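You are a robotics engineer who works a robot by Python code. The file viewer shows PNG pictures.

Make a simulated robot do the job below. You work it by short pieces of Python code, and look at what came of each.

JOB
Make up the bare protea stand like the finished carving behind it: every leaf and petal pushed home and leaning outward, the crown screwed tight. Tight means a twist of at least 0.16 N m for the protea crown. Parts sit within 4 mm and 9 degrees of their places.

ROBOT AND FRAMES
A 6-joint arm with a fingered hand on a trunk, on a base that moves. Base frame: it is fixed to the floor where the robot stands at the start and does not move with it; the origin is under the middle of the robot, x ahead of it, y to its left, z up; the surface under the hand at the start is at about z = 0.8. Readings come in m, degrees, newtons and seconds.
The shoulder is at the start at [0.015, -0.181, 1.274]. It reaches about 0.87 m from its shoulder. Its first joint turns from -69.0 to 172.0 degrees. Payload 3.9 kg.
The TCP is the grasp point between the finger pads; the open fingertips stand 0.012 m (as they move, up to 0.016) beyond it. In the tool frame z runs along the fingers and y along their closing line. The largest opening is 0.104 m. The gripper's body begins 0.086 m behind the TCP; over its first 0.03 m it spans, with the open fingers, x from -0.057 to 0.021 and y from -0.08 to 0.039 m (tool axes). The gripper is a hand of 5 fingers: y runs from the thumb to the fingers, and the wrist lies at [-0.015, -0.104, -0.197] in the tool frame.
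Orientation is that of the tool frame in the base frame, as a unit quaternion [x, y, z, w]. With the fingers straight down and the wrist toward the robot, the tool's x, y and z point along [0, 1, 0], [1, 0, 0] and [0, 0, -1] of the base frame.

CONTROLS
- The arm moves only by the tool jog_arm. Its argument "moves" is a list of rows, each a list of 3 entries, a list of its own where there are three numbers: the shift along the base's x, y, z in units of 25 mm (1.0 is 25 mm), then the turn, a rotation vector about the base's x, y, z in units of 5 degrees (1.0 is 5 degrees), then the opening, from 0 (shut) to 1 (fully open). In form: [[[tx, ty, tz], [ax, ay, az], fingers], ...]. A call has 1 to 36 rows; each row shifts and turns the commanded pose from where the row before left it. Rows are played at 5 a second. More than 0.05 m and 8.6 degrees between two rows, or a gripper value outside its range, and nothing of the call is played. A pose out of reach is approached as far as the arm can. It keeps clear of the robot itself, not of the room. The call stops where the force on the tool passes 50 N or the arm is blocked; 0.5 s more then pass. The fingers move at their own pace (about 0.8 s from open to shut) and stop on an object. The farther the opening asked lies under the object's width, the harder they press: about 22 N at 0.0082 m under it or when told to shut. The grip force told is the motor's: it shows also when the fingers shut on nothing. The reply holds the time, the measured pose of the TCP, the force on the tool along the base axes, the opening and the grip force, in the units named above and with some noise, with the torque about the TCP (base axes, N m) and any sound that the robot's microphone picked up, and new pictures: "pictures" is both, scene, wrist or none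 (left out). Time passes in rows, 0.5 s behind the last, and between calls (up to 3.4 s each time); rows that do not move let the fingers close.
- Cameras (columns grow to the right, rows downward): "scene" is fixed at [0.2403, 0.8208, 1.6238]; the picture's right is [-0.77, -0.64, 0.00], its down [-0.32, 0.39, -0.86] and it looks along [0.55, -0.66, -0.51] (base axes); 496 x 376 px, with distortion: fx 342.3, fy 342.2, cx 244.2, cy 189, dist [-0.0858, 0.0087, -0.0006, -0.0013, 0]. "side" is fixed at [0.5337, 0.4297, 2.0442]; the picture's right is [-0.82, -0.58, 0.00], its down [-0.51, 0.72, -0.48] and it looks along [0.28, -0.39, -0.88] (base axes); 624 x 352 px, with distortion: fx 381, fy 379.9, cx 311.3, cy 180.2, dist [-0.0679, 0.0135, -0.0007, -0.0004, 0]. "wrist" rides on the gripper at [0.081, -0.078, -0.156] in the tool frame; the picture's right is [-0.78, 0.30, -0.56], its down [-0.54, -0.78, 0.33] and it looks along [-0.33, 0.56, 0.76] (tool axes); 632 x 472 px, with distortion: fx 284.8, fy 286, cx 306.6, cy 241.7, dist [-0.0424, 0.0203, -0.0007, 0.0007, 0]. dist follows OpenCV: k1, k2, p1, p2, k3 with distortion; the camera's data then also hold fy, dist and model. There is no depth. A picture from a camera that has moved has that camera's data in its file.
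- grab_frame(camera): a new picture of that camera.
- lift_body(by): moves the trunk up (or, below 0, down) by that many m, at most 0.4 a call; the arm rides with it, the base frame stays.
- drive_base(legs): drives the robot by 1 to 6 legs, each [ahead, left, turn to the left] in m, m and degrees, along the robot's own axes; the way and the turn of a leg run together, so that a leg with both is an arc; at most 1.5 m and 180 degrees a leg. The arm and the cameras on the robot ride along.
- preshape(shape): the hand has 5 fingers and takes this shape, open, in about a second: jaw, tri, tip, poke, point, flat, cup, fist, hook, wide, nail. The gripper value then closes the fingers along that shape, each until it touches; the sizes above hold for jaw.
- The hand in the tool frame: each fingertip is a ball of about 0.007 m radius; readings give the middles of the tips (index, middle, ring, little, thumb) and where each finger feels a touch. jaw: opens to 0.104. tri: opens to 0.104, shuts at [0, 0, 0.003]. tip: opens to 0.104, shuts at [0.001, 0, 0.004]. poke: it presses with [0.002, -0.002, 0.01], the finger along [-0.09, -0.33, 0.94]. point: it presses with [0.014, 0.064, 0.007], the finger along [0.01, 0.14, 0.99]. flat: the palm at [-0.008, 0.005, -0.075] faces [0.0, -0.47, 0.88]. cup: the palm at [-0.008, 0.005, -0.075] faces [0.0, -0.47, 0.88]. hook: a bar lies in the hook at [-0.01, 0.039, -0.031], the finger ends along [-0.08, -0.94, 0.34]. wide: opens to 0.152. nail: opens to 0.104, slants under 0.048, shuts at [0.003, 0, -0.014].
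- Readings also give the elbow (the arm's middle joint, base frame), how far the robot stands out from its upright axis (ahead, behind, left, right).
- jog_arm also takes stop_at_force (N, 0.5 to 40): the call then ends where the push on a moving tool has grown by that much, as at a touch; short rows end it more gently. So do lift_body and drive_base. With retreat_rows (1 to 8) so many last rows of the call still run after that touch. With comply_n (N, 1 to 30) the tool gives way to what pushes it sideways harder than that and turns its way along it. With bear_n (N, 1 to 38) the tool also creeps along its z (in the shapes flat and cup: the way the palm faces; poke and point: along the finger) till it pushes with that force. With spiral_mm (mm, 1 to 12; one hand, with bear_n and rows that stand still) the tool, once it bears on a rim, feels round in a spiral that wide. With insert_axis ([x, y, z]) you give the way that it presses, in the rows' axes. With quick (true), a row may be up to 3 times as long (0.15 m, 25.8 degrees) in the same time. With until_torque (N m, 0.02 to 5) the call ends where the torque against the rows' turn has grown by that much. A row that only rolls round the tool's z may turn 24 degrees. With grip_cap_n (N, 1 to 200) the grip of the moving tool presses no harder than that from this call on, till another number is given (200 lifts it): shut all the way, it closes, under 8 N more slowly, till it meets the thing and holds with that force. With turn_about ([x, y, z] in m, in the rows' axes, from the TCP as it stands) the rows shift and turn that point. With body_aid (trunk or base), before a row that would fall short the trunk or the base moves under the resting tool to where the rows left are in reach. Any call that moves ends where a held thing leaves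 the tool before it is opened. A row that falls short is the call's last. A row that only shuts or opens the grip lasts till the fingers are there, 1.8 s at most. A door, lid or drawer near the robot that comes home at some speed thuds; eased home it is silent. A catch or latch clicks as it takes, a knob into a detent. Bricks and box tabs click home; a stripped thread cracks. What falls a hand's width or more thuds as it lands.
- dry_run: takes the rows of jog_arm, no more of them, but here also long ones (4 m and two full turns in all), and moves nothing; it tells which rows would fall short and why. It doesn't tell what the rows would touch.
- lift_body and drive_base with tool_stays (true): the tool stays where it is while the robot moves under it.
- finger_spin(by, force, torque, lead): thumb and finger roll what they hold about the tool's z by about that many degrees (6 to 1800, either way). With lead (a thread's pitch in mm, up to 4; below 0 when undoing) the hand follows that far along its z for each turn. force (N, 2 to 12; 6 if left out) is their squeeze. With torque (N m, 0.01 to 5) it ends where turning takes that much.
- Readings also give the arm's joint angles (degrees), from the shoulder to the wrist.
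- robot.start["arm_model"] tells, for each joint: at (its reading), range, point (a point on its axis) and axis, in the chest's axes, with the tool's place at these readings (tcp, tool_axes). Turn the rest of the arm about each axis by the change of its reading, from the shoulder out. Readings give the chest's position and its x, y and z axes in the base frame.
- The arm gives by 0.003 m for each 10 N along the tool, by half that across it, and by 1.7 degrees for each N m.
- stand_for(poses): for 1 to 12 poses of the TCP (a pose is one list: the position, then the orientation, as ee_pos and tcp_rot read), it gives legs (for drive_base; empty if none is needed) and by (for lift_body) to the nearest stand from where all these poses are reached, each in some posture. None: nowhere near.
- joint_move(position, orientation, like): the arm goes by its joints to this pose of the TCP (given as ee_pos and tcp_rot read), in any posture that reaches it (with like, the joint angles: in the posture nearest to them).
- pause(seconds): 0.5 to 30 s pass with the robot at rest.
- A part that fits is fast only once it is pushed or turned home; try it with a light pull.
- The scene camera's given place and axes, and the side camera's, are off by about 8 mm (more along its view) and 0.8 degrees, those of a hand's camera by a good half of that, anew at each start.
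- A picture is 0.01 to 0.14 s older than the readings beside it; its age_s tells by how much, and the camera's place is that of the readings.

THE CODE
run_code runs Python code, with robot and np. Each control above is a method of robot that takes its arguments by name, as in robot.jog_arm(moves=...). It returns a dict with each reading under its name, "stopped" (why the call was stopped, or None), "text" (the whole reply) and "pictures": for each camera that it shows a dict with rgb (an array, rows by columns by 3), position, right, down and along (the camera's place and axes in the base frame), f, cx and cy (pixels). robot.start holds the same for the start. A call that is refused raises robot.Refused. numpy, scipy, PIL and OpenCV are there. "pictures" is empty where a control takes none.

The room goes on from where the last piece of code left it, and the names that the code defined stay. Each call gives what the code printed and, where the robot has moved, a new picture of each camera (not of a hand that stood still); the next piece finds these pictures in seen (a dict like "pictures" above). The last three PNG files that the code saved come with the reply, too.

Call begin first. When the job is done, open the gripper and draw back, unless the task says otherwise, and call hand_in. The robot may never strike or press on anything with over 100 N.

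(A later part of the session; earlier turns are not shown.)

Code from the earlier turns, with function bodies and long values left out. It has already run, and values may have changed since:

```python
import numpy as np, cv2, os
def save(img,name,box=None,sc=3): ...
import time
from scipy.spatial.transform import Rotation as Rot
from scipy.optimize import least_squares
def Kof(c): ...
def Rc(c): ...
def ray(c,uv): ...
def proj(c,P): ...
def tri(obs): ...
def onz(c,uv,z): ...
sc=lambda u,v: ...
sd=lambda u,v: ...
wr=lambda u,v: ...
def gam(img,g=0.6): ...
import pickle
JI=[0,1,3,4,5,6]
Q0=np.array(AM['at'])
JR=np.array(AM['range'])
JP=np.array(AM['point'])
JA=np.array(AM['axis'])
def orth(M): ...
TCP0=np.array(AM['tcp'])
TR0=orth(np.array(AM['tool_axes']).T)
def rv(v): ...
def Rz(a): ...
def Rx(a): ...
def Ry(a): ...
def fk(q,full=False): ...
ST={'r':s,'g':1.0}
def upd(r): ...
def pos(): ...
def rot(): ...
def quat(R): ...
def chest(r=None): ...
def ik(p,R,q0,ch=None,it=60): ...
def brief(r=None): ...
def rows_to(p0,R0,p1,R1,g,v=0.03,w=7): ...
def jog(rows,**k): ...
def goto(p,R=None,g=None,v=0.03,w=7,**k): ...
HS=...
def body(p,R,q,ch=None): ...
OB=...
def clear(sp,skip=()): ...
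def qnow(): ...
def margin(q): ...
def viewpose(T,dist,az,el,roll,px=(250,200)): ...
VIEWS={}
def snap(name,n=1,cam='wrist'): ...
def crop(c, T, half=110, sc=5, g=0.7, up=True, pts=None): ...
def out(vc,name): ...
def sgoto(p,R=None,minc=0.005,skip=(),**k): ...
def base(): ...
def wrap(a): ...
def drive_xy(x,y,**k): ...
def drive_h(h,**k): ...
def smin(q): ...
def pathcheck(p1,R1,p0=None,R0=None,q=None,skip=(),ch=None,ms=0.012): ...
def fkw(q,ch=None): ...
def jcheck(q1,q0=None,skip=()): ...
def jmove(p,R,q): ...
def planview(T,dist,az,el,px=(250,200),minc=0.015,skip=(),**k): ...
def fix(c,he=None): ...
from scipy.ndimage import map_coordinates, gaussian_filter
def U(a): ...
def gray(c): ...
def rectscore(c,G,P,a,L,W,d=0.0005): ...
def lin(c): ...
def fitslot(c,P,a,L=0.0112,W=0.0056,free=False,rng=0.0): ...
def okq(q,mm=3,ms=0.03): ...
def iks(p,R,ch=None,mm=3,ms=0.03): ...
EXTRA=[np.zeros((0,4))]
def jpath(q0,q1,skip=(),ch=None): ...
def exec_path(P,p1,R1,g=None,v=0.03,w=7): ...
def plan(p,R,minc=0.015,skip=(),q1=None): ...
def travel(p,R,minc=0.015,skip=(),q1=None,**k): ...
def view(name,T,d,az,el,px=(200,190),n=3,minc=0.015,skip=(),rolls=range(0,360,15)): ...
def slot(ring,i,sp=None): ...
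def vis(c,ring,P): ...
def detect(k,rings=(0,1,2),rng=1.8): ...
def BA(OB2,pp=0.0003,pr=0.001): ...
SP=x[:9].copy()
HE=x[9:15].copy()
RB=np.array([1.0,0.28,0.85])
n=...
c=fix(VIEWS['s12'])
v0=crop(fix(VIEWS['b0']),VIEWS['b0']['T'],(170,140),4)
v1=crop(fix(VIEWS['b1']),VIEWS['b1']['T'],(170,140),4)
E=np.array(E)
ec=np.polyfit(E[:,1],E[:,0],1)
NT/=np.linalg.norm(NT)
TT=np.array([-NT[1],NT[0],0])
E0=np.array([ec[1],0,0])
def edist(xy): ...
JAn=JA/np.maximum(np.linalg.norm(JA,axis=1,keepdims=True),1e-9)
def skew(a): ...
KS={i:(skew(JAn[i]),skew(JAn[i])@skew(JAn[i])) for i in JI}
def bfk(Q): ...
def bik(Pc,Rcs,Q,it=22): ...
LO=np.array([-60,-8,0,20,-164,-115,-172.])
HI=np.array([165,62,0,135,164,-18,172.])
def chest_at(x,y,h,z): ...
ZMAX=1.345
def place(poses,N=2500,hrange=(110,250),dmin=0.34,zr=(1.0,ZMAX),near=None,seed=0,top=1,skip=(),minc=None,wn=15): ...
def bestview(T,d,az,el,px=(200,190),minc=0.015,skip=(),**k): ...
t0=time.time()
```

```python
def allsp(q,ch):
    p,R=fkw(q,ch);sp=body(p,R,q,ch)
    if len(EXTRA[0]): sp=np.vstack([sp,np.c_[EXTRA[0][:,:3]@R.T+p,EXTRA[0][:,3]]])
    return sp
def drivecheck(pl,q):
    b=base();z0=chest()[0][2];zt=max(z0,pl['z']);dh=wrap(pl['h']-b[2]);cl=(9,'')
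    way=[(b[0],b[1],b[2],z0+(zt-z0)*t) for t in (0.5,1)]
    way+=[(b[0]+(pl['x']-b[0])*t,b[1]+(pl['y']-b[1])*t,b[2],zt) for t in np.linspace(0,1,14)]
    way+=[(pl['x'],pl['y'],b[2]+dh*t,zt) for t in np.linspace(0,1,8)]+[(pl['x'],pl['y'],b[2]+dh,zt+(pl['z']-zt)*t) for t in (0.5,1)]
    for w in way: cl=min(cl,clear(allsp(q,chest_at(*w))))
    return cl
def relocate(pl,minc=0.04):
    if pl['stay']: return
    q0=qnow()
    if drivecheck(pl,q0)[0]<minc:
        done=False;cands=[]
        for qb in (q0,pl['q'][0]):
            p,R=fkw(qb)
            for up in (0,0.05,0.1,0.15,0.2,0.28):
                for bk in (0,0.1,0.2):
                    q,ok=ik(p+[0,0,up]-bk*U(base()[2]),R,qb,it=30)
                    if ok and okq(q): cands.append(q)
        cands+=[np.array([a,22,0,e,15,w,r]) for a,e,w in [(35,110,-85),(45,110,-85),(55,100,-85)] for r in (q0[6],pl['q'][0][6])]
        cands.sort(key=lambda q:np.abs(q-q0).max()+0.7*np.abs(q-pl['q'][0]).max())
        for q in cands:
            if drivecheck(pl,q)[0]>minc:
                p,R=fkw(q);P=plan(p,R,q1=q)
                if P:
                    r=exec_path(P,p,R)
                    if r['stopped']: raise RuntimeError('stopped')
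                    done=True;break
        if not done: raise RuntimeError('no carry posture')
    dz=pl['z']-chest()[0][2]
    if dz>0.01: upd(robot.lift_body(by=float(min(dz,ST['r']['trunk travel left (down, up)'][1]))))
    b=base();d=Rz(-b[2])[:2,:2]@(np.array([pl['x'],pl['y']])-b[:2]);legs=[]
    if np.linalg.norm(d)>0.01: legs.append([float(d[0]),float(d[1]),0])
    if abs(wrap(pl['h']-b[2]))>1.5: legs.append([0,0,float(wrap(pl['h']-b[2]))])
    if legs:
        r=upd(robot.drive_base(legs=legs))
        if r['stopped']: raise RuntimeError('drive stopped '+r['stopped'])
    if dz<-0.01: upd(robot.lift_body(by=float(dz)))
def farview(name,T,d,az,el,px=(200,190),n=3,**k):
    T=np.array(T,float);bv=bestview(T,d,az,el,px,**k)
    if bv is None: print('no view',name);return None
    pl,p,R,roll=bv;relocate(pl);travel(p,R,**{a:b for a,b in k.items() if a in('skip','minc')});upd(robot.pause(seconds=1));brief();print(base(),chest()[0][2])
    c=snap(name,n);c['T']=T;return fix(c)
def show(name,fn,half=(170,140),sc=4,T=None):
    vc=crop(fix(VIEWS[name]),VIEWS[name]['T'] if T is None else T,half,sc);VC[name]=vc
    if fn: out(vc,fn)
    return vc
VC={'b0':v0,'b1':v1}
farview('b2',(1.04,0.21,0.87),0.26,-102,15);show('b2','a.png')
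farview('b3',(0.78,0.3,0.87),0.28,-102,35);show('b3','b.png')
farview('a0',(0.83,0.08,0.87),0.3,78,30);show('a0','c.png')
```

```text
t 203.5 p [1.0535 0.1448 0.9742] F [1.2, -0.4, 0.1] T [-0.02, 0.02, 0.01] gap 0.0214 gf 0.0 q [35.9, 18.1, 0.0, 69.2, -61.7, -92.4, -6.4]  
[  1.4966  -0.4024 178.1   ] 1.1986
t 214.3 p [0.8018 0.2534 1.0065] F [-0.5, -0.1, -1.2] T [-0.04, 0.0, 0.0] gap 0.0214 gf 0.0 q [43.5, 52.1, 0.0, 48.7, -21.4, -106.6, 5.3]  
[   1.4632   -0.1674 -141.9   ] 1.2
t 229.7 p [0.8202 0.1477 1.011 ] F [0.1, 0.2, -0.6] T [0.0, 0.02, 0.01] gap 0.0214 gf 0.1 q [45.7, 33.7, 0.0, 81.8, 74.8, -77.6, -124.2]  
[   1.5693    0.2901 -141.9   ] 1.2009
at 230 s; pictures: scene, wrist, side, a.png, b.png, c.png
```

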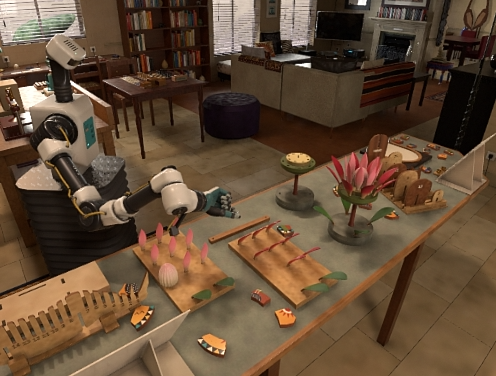

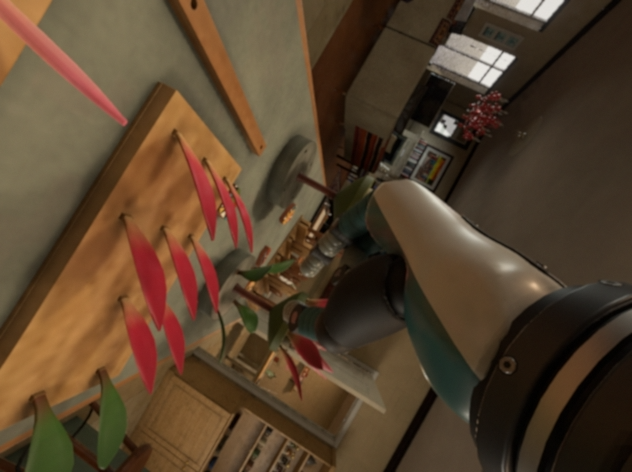

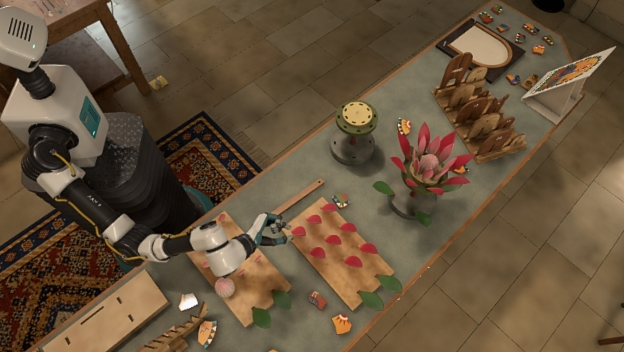

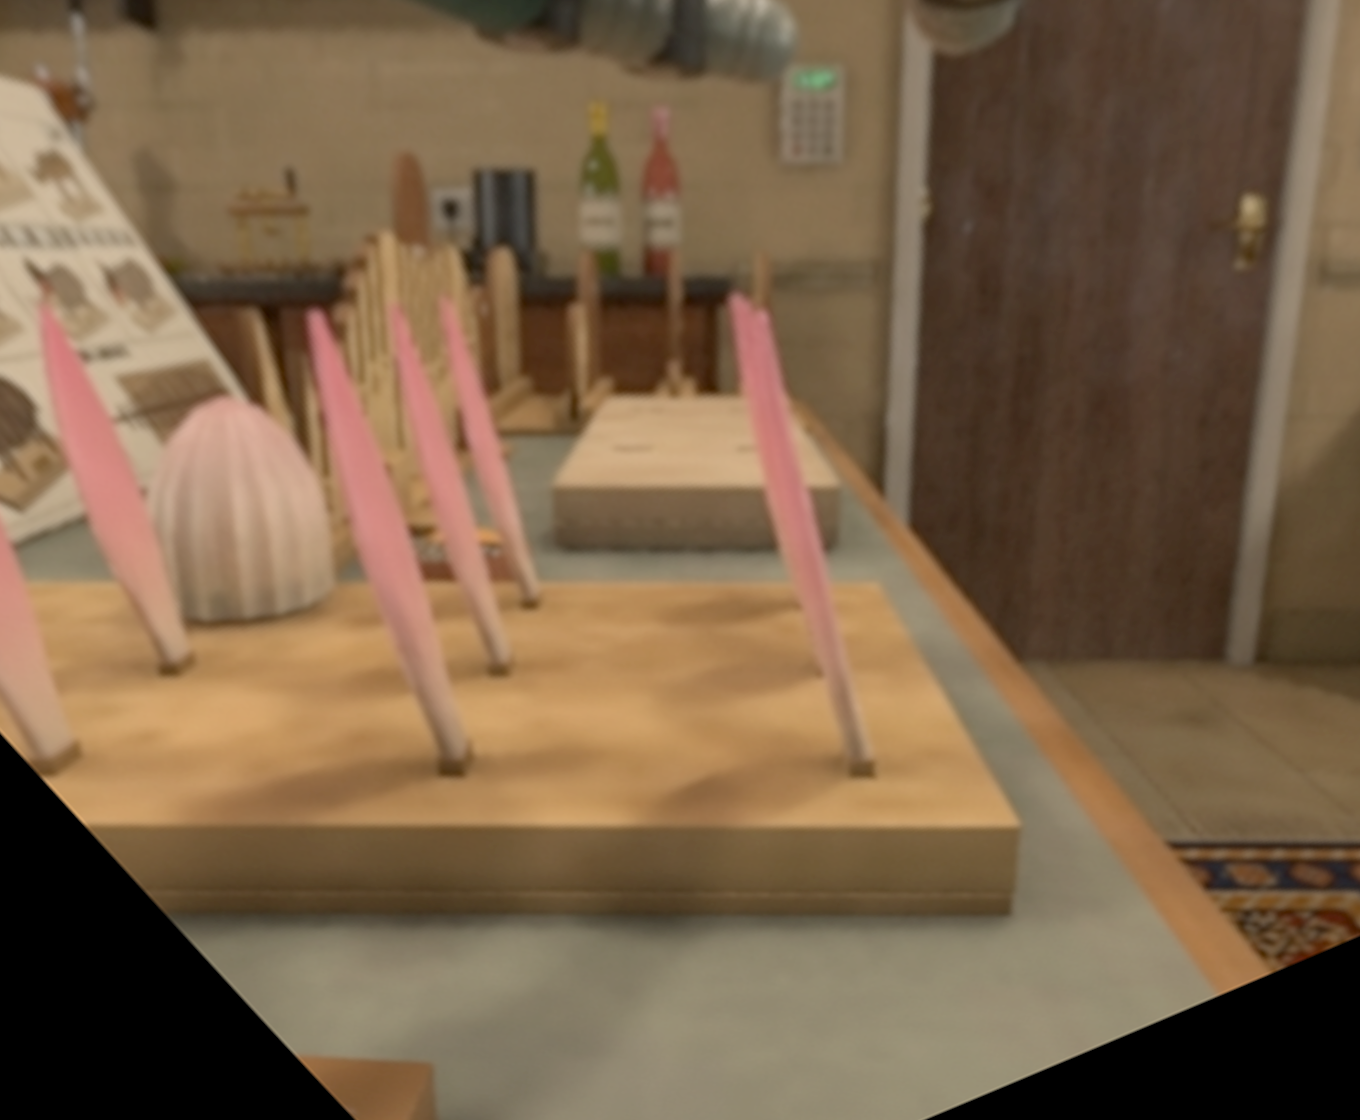

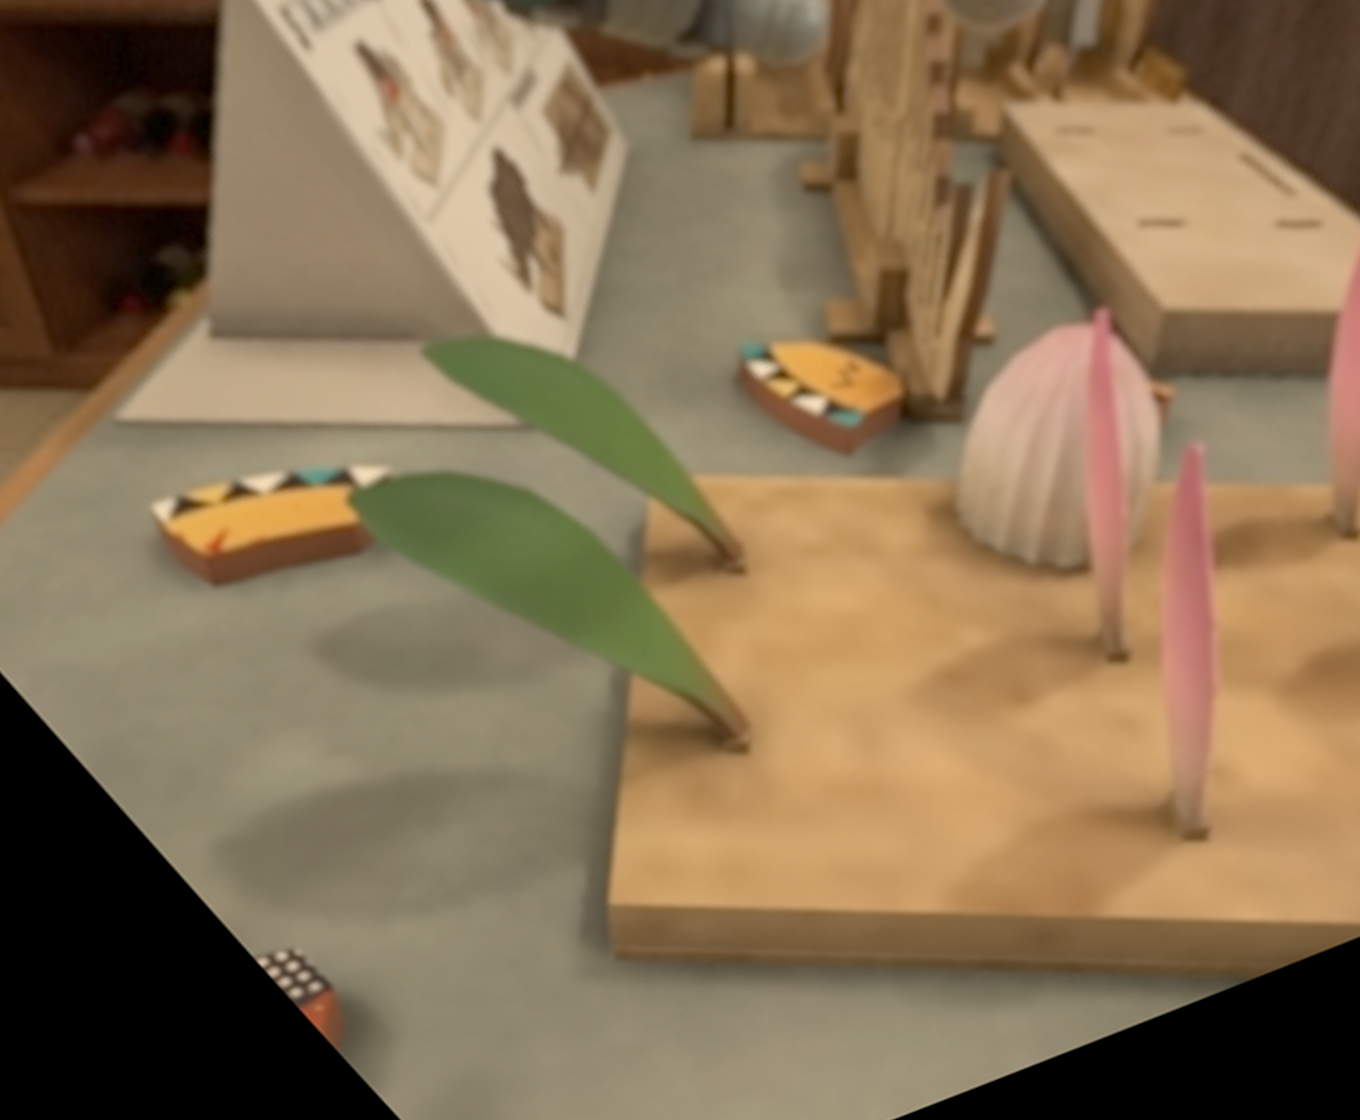

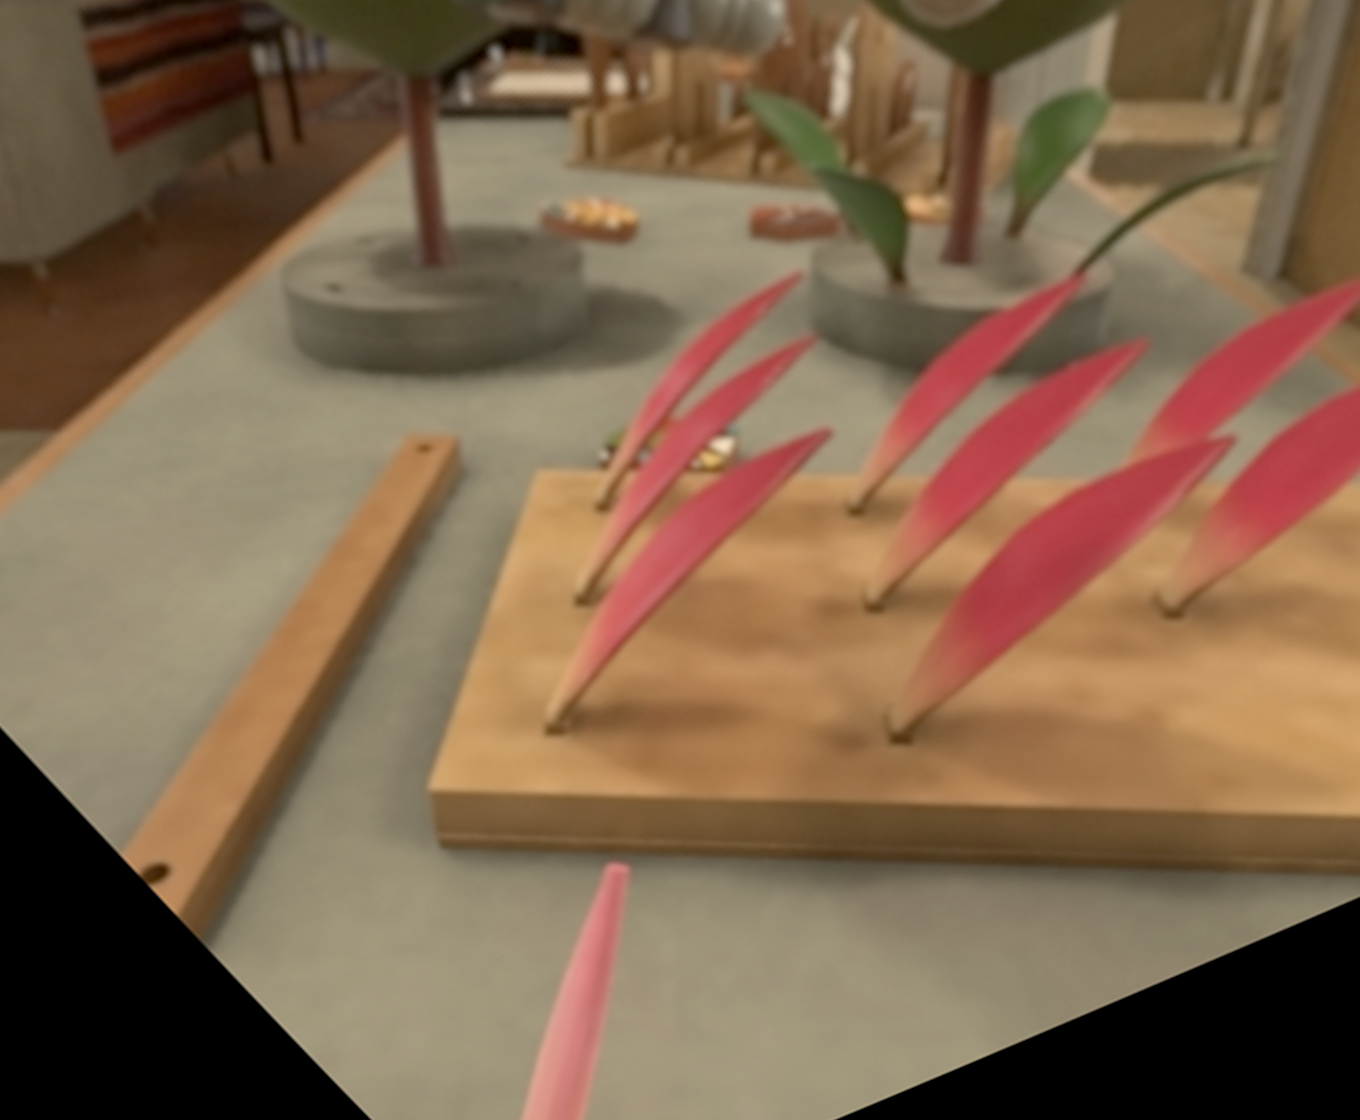

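```python
farview('a1',(0.76,0.05,0.85),0.33,-12,62);show('a1','a.png')
farview('a2',(0.57,0.1,0.85),0.32,-5,52) or farview('a2',(0.57,0.1,0.85),0.36,-5,45);show('a2','b.png')
farview('b4',(0.82,0.34,0.85),0.30,-12,58);show('b4','c.png')
```

```text
t 245.9 p [0.8735 0.115  0.9783] F [0.3, 0.2, -0.2] T [0.02, 0.0, 0.0] gap 0.0214 gf 0.0 q [57.7, 14.4, 0.0, 55.6, -20.6, -96.6, 58.0]  
[   1.5785    0.3867 -122.9   ] 1.234
t 255.1 p [0.6534 0.1812 0.9826] F [0.2, 0.4, 0.0] T [-0.01, 0.04, 0.0] gap 0.0214 gf 0.1 q [32.8, 51.9, 0.0, 64.3, 14.6, -71.5, 17.5]  
[   1.5115    0.1697 -122.7   ] 1.2545
t 265.1 p [0.8208 0.2765 0.9956] F [-0.2, -0.4, -0.7] T [-0.01, 0.0, 0.0] gap 0.0214 gf 0.1 q [42.6, 34.3, 0.0, 69.2, 5.6, -91.1, -95.7]  
[   1.6275    0.366  -122.7   ] 1.2534
at 265 s; pictures: scene, wrist, side, a.png, b.png, c.png
```

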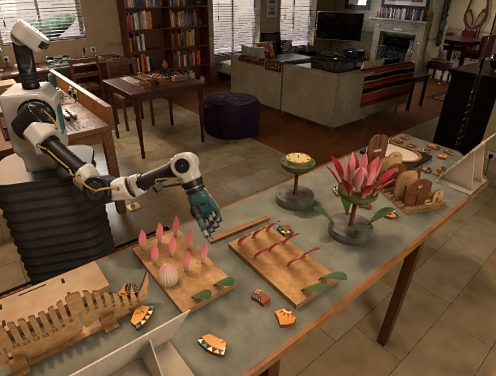

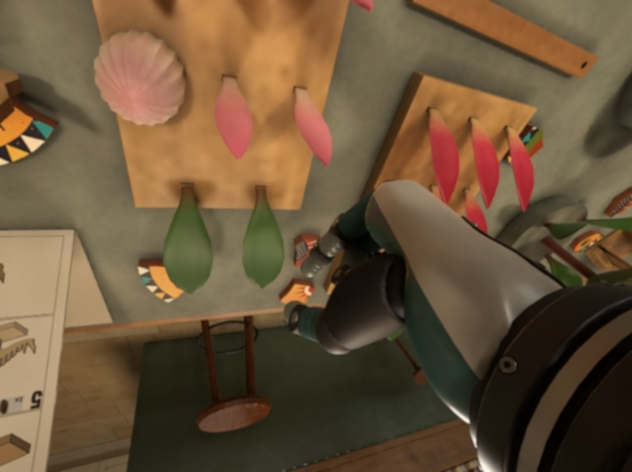

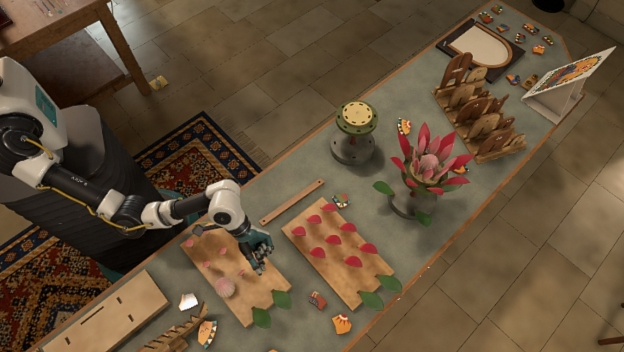

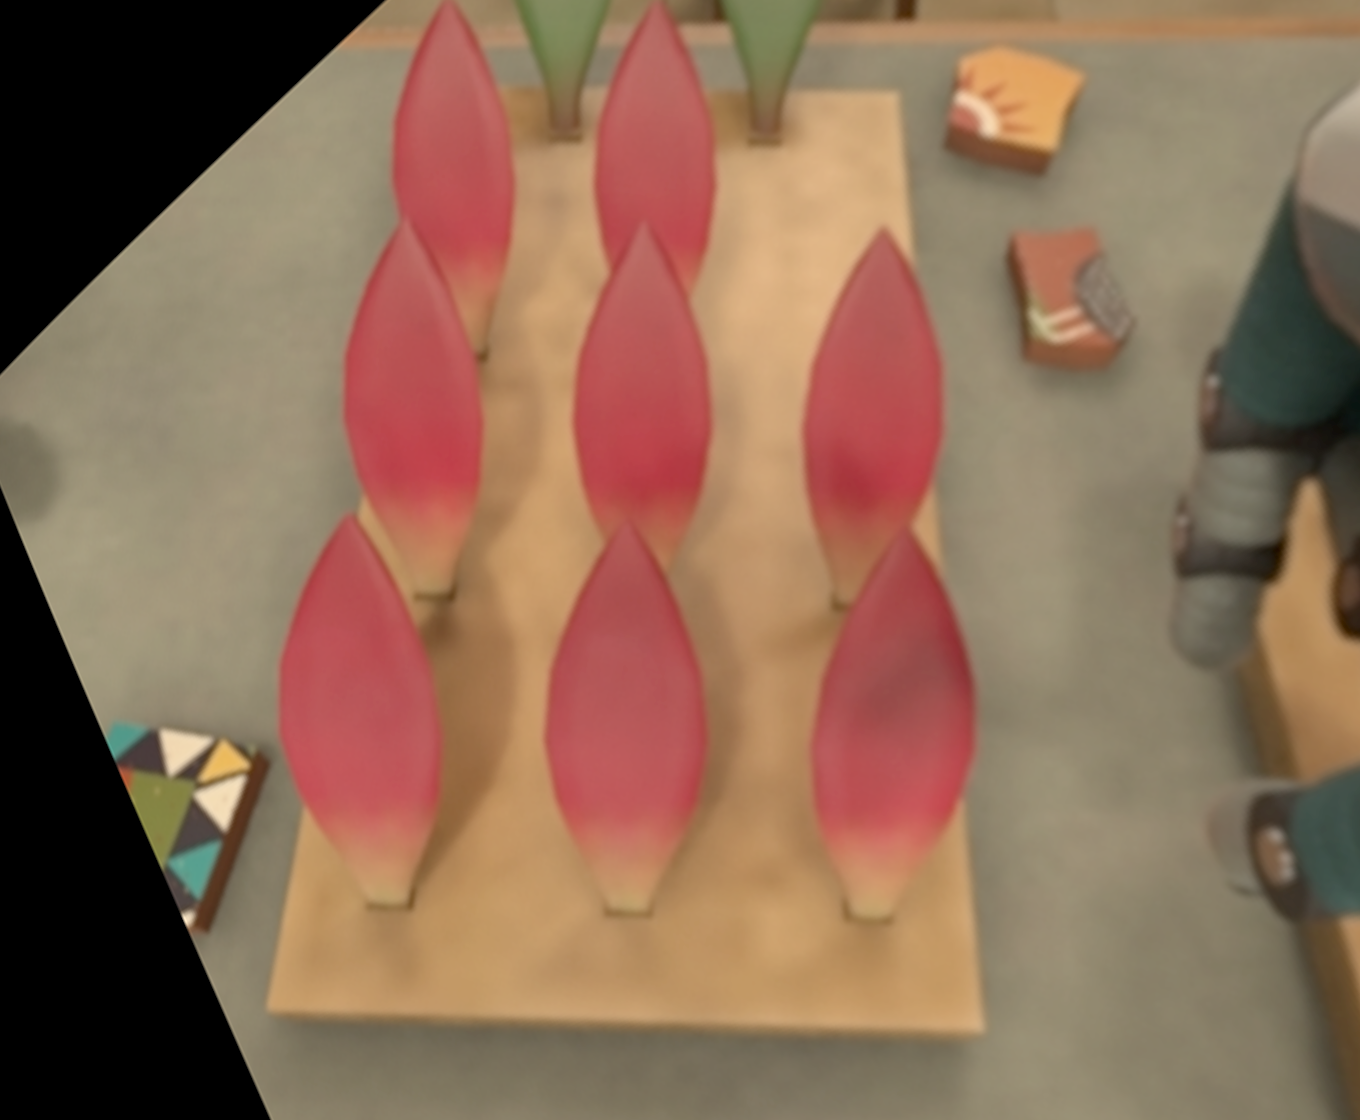

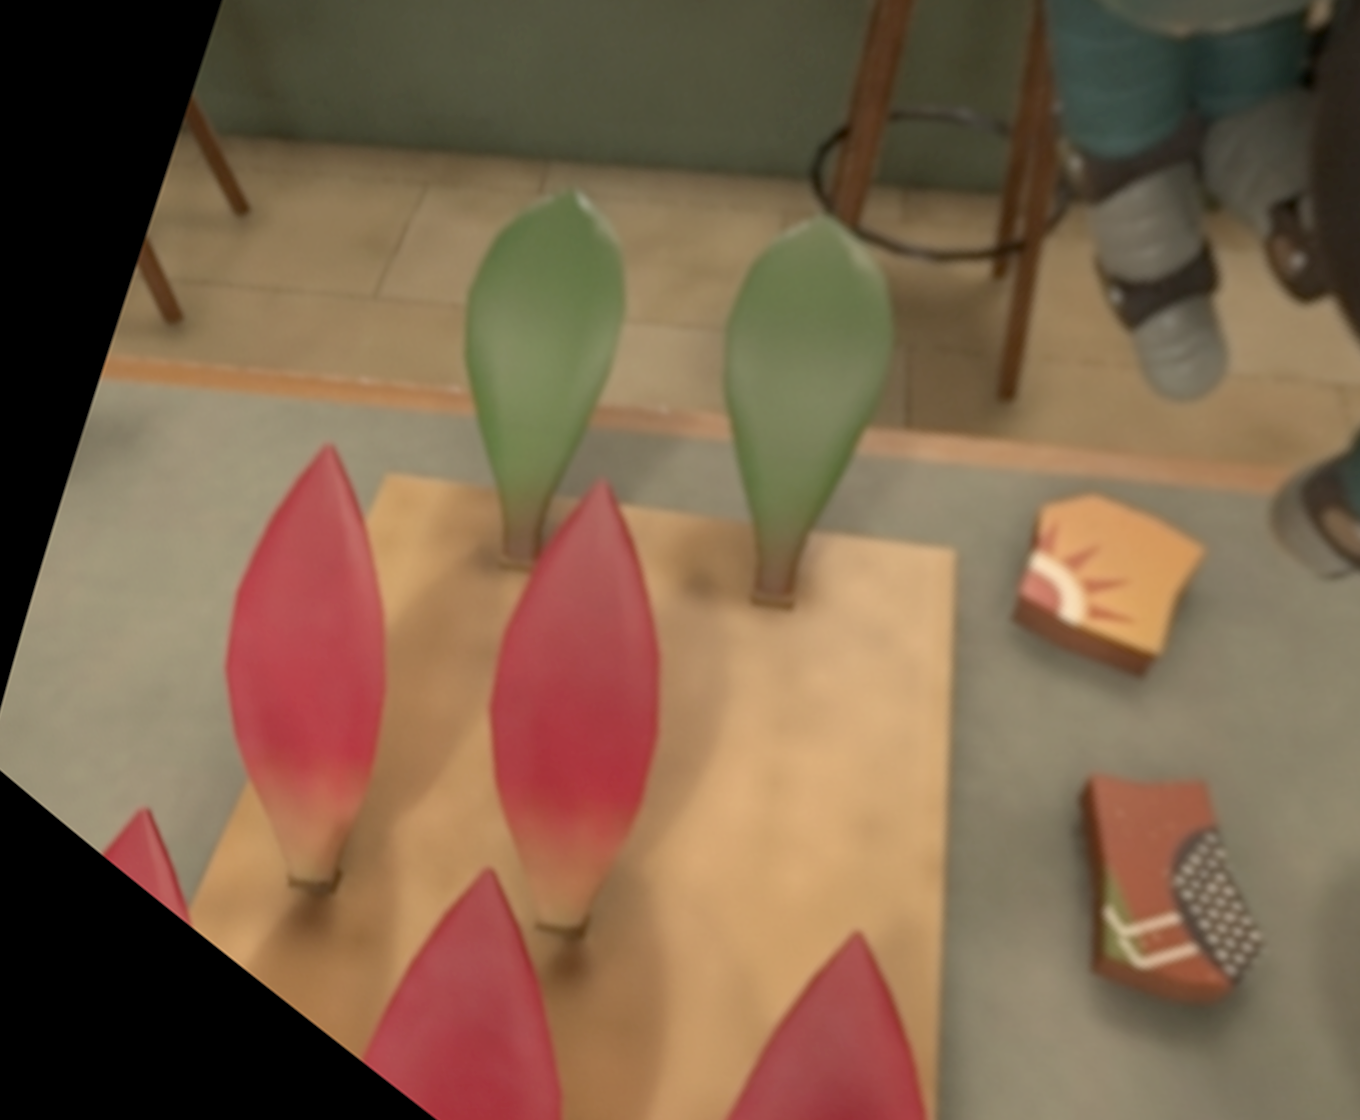

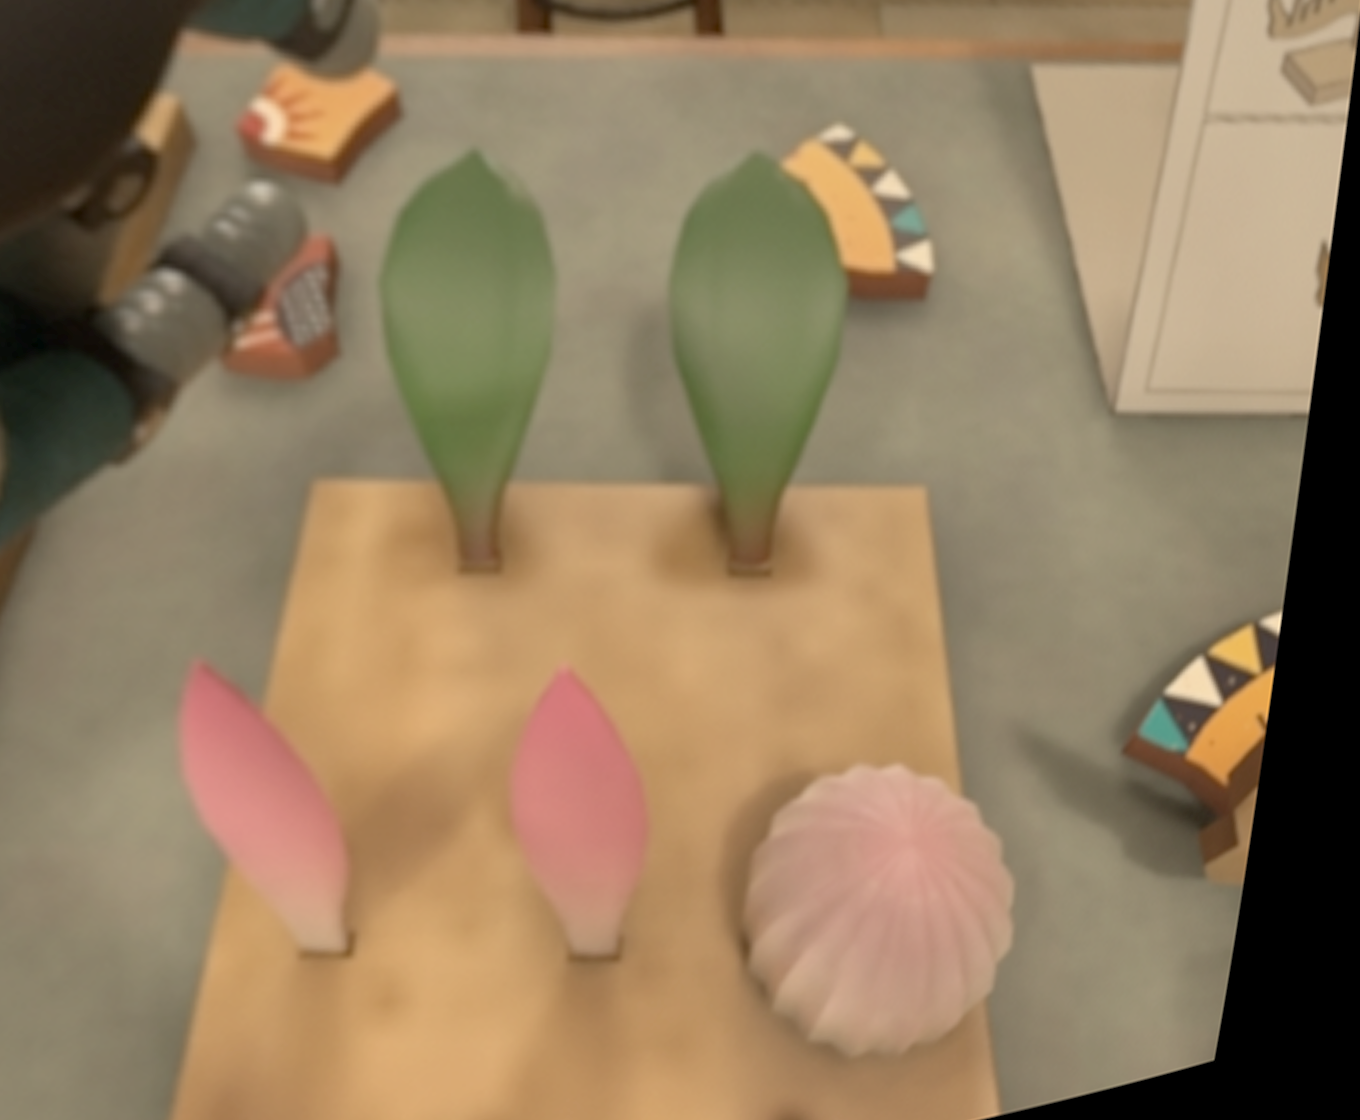

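```python
def T2(*a): return tri([(VC[k],np.array(uv,float)) for k,uv in a])
print('A corner',T2(('a0',(430,790)),('a1',(985,1031))),T2(('a0',(537,471)),('a1',(267,1011))),T2(('a1',(900,92)),('a2',(956,548))))
for a,b in [((832,431),(908,523)),((815,340),(628,519)),((801,273),(351,514)),((1235,438),(885,226)),((1148,343),(644,222)),((1084,277),(405,218))]: print('red tip',T2(('a0',a),('a1',b)))
print('red tip',T2(('a1',(449,-1)),('a2',(330,444))),T2(('a1',(659,0)),('a2',(604,480))))
ZR=0.8222
print('red feet',[onz(VC['a1'],uv,ZR) for uv in [(389,910),(629,916),(869,922),(435,601)]],[onz(VC['a2'],uv,ZR) for uv in [(313,890),(561,937)]])
print('leaf feet A',[onz(VC['a1'],uv,ZR) for uv in [(565,142),(765,145)]],[onz(VC['a2'],uv,ZR) for uv in [(773,608)]])
print('leaf feet B',[onz(VC['b4'],uv,ZR) for uv in [(479,573),(749,576)]],[onz(VC['b0'],uv,ZR) for uv in [(594,122),(799,126)]])
print('leaf tips B',T2(('b3',(349,493)),('b4',(475,149))),T2(('b3',(421,349)),('b4',(757,152))))
print('pink feet',[onz(VC['b4'],uv,ZR) for uv in [(325,957),(594,961)]])
print('crown apex',T2(('b2',(228,397)),('b4',(910,838)),('b3',(1100,325))))
# crown silhouette
for k,l,r in [('b2',(149,520),(334,520)),('b3',(957,490),(1160,440))]:
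    C=np.array([0.925,0.363,0.85]);D=np.linalg.norm(C-VC[k]['position']);print(k,np.linalg.norm(np.array(l)-r)/VC[k]['f']*D)
```

```text
A corner (array([0.9001, 0.1006, 0.8212]), [2.2, 2.4]) (array([ 0.8538, -0.0829,  0.8214]), [1.9, 3.0]) (array([0.5456, 0.1924, 0.8167]), [0.8, 1.1])
red tip (array([0.7956, 0.0969, 0.9117]), [3.9, 3.9])
red tip (array([0.7796, 0.0331, 0.9111]), [2.7, 3.3])
red tip (array([ 0.7643, -0.0303,  0.9117]), [2.4, 3.4])
red tip (array([0.7041, 0.1201, 0.9116]), [3.2, 2.6])
red tip (array([0.6878, 0.0561, 0.9114]), [2.1, 2.0])
red tip (array([ 0.6723, -0.0078,  0.9114]), [2.7, 3.1])
red tip (array([0.5742, 0.0156, 0.9075]), [2.1, 2.6]) (array([0.5913, 0.0809, 0.9085]), [1.1, 1.5])
red feet [array([ 0.8343, -0.0487,  0.8222]), array([0.8504, 0.0153, 0.8222]), array([0.8664, 0.0789, 0.8222]), array([ 0.7427, -0.025 ,  0.8222])] [array([ 0.6493, -0.0009,  0.8222]), array([0.6663, 0.0628, 0.8222])]
leaf feet A [array([0.5504, 0.0502, 0.8222]), array([0.5696, 0.1277, 0.8222])] [array([0.5689, 0.1287, 0.8222])]
leaf feet B [array([0.7962, 0.2842, 0.8222]), array([0.8127, 0.3622, 0.8222])] [array([0.7964, 0.2835, 0.8222]), array([0.8128, 0.3613, 0.8222])]
leaf tips B (array([0.7027, 0.3039, 0.8962]), [1.4, 1.2]) (array([0.7185, 0.3824, 0.8953]), [1.2, 1.2])
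pink feet [array([0.8983, 0.2358, 0.8222]), array([0.912 , 0.3003, 0.8222])]
crown apex (array([0.9187, 0.365 , 0.8942]), [3.8, 8.7, 7.1])
b2 0.06737557651611407
b3 0.07228202748949177
at 265 s; pictures: none, as the robot has not moved
```

```python
from scipy.interpolate import PchipInterpolator
SK=np.array([0,0.1,0.22,0.36,0.5,0.64,0.78,0.9,1.0])
MP={'p':np.r_[10,18,106,5.5,6.5,9.5,12,13,12.5,9.5,5,0.8],'r':np.r_[28,50,112,5.5,8,13,17,18.5,17.5,13,7,0.8],'l':np.r_[30,75,121,4.5,5,10,16,21,23,20,12,0.8]}
Z0=0.0025
def cline(k,sv,mp=None):
    mp=MP[k] if mp is None else mp;t0,t1=np.radians(mp[:2]);L=mp[2]/1000;sv=np.asarray(sv,float);th=t0+(t1-t0)*sv;kk=(t1-t0)/L
    return np.stack([(np.cos(t0)-np.cos(th))/kk,0*sv,Z0+(np.sin(th)-np.sin(t0))/kk],-1),th
def edges(k,sv,mp=None):
    mp=MP[k] if mp is None else mp;c,th=cline(k,sv,mp);w=PchipInterpolator(SK,mp[3:])(sv)/1000
    e=np.array([0,1.,0]);return c+w[:,None]*e,c-w[:,None]*e
def partT(P,a): return np.array(P,float),Rz(a)
RACK={}
aB=167.9;aA=165.8
fB=np.array([1.0837,0.1958,ZR])+0.003*U(aB);fA=np.array([0.8343,-0.0487,ZR])+0.003*U(aA)
for i in range(8):
    RACK['p%d'%i]=[fB+0.0947*(i//3)*U(aB)+0.0658*(i%3)*U(aB-90),aB]
    RACK['r%d'%i]=[fA+0.0947*(i//3)*U(aA)+0.0658*(i%3)*U(aA-90),aA]
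for i,(f,a) in enumerate([((0.7963,0.2839),aB),((0.8127,0.3618),aB),((0.5504,0.0502),aA),((0.5692,0.1282),aA)]): RACK['l%d'%i]=[np.r_[f,ZR]+0.0025*U(a),a]
SV=np.linspace(0.03,0.985,34)
def outline(k,P,R,mp=None,sv=SV):
    a,b=edges(k,sv,mp);return np.vstack([a,b])@R.T+P
def draw(vc,pts,col=(0,255,255),r=1):
    im=vc['rgb']
    for u,v in proj(vc,pts):
        if abs(u)<5000 and abs(v)<5000: cv2.circle(im,(int(round(u*16)),int(round(v*16))),r*16,col,-1,cv2.LINE_AA,4)
def chroma(c,k):
    I=c['rgb'].astype(float)+6;I=np.log(I)
    return (I[...,0]-I[...,1]) if k!='l' else (I[...,1]-0.6*I[...,0]-0.4*I[...,2])
def edgeobs(c,G,k,P,R,rng=2.5,mp=None,sv=SV,thr=0.02):
    X=outline(k,P,R,mp,sv);uv=proj(c,X);n=len(sv);o=[]
    dX=proj(c,outline(k,P,R,mp,sv+0.004))-uv;nr=np.c_[dX[:,1],-dX[:,0]];nr/=np.linalg.norm(nr,axis=1,keepdims=True)
    oth=np.r_[uv[n:],uv[:n]];sg=np.sign(((uv-oth)*nr).sum(1));nr*=sg[:,None];wd=np.abs(((uv-oth)*nr).sum(1))
    ts=np.arange(-rng-0.5,rng+0.51,0.25)
    for j in range(2*n):
        if not(4<uv[j,0]<c['rgb'].shape[1]-5 and 4<uv[j,1]<c['rgb'].shape[0]-5) or wd[j]<2.5: continue
        pp=uv[j]+ts[:,None]*nr[j]
        g=map_coordinates(G,(pp-0.7*nr[j]).T[::-1],order=1)-map_coordinates(G,(pp+0.7*nr[j]).T[::-1],order=1)
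        g=gaussian_filter(g,1.5);m=g.argmax()
        if 0<m<len(ts)-1 and g[m]>thr:
            dd=0.5*(g[m-1]-g[m+1])/(g[m-1]-2*g[m]+g[m+1]);o.append((j,uv[j]+(ts[m]+0.25*dd)*nr[j],nr[j],g[m]))
    return o
use={'p':{'b0':range(8),'b1':[0,2],'b2':[3,4,7],'b4':[6,7]},'r':{'a0':[1,2,4,5],'a1':range(8),'a2':[6,7]},'l':{'b3':[0,1],'b4':[0,1],'a2':[2,3]}}
for k in 'prl':
    for it in range(5):
        ob=[]
        for vn,ids in use[k].items():
            c=fix(VIEWS[vn]);G=chroma(c,k)
            for i in ids:
                P,a=RACK[k+str(i)];o=edgeobs(c,G,k,P,Rz(a),4 if it<2 else 2)
                if o: ob.append((c,P,a,np.array([x[0] for x in o]),np.array([x[1] for x in o]),np.array([x[2] for x in o])))
        m0=MP[k].copy()
        f=lambda mp:np.r_[np.concatenate([((proj(c,outline(k,P,Rz(a),mp)[j])-uv)*nr).sum(1) for c,P,a,j,uv,nr in ob]),(mp-m0)*0.1]
        so=least_squares(f,m0,loss='cauchy',f_scale=0.6);MP[k]=so.x
    print(k,np.round(MP[k],1),np.median(np.abs(so.fun)),cline(k,[1.0])[0])
for vn,fn in [('b2','a.png'),('b3','b.png'),('a0','c.png')]:
    vc=show(vn,None)
    for n_,(P,a) in RACK.items():
        if (P-vc['position'])@vc['along']>0.1: draw(vc,outline(n_[0],P,Rz(a)),r=2)
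    out(vc,fn)
```

```text
p [ 13.7  14.8 109.2   6.7   7.3   9.8  12.9  14.3  13.1   9.2   4.2  -3. ] 0.46224335408155515 [[0.0268 0.     0.1084]]
r [ 22.1  56.3 114.7   7.4   9.7  13.8  17.9  19.7  18.4  13.7   7.4   0.2] 0.36077554604700784 [[0.0714 0.     0.0901]]
l [ 31.6  70.7 121.4   5.9   6.2  10.2  16.6  22.1  24.3  21.2  12.6 -27.8] 0.3022563510198971 [[0.0927 0.     0.0773]]
at 265 s; pictures: a.png, b.png, c.png
```

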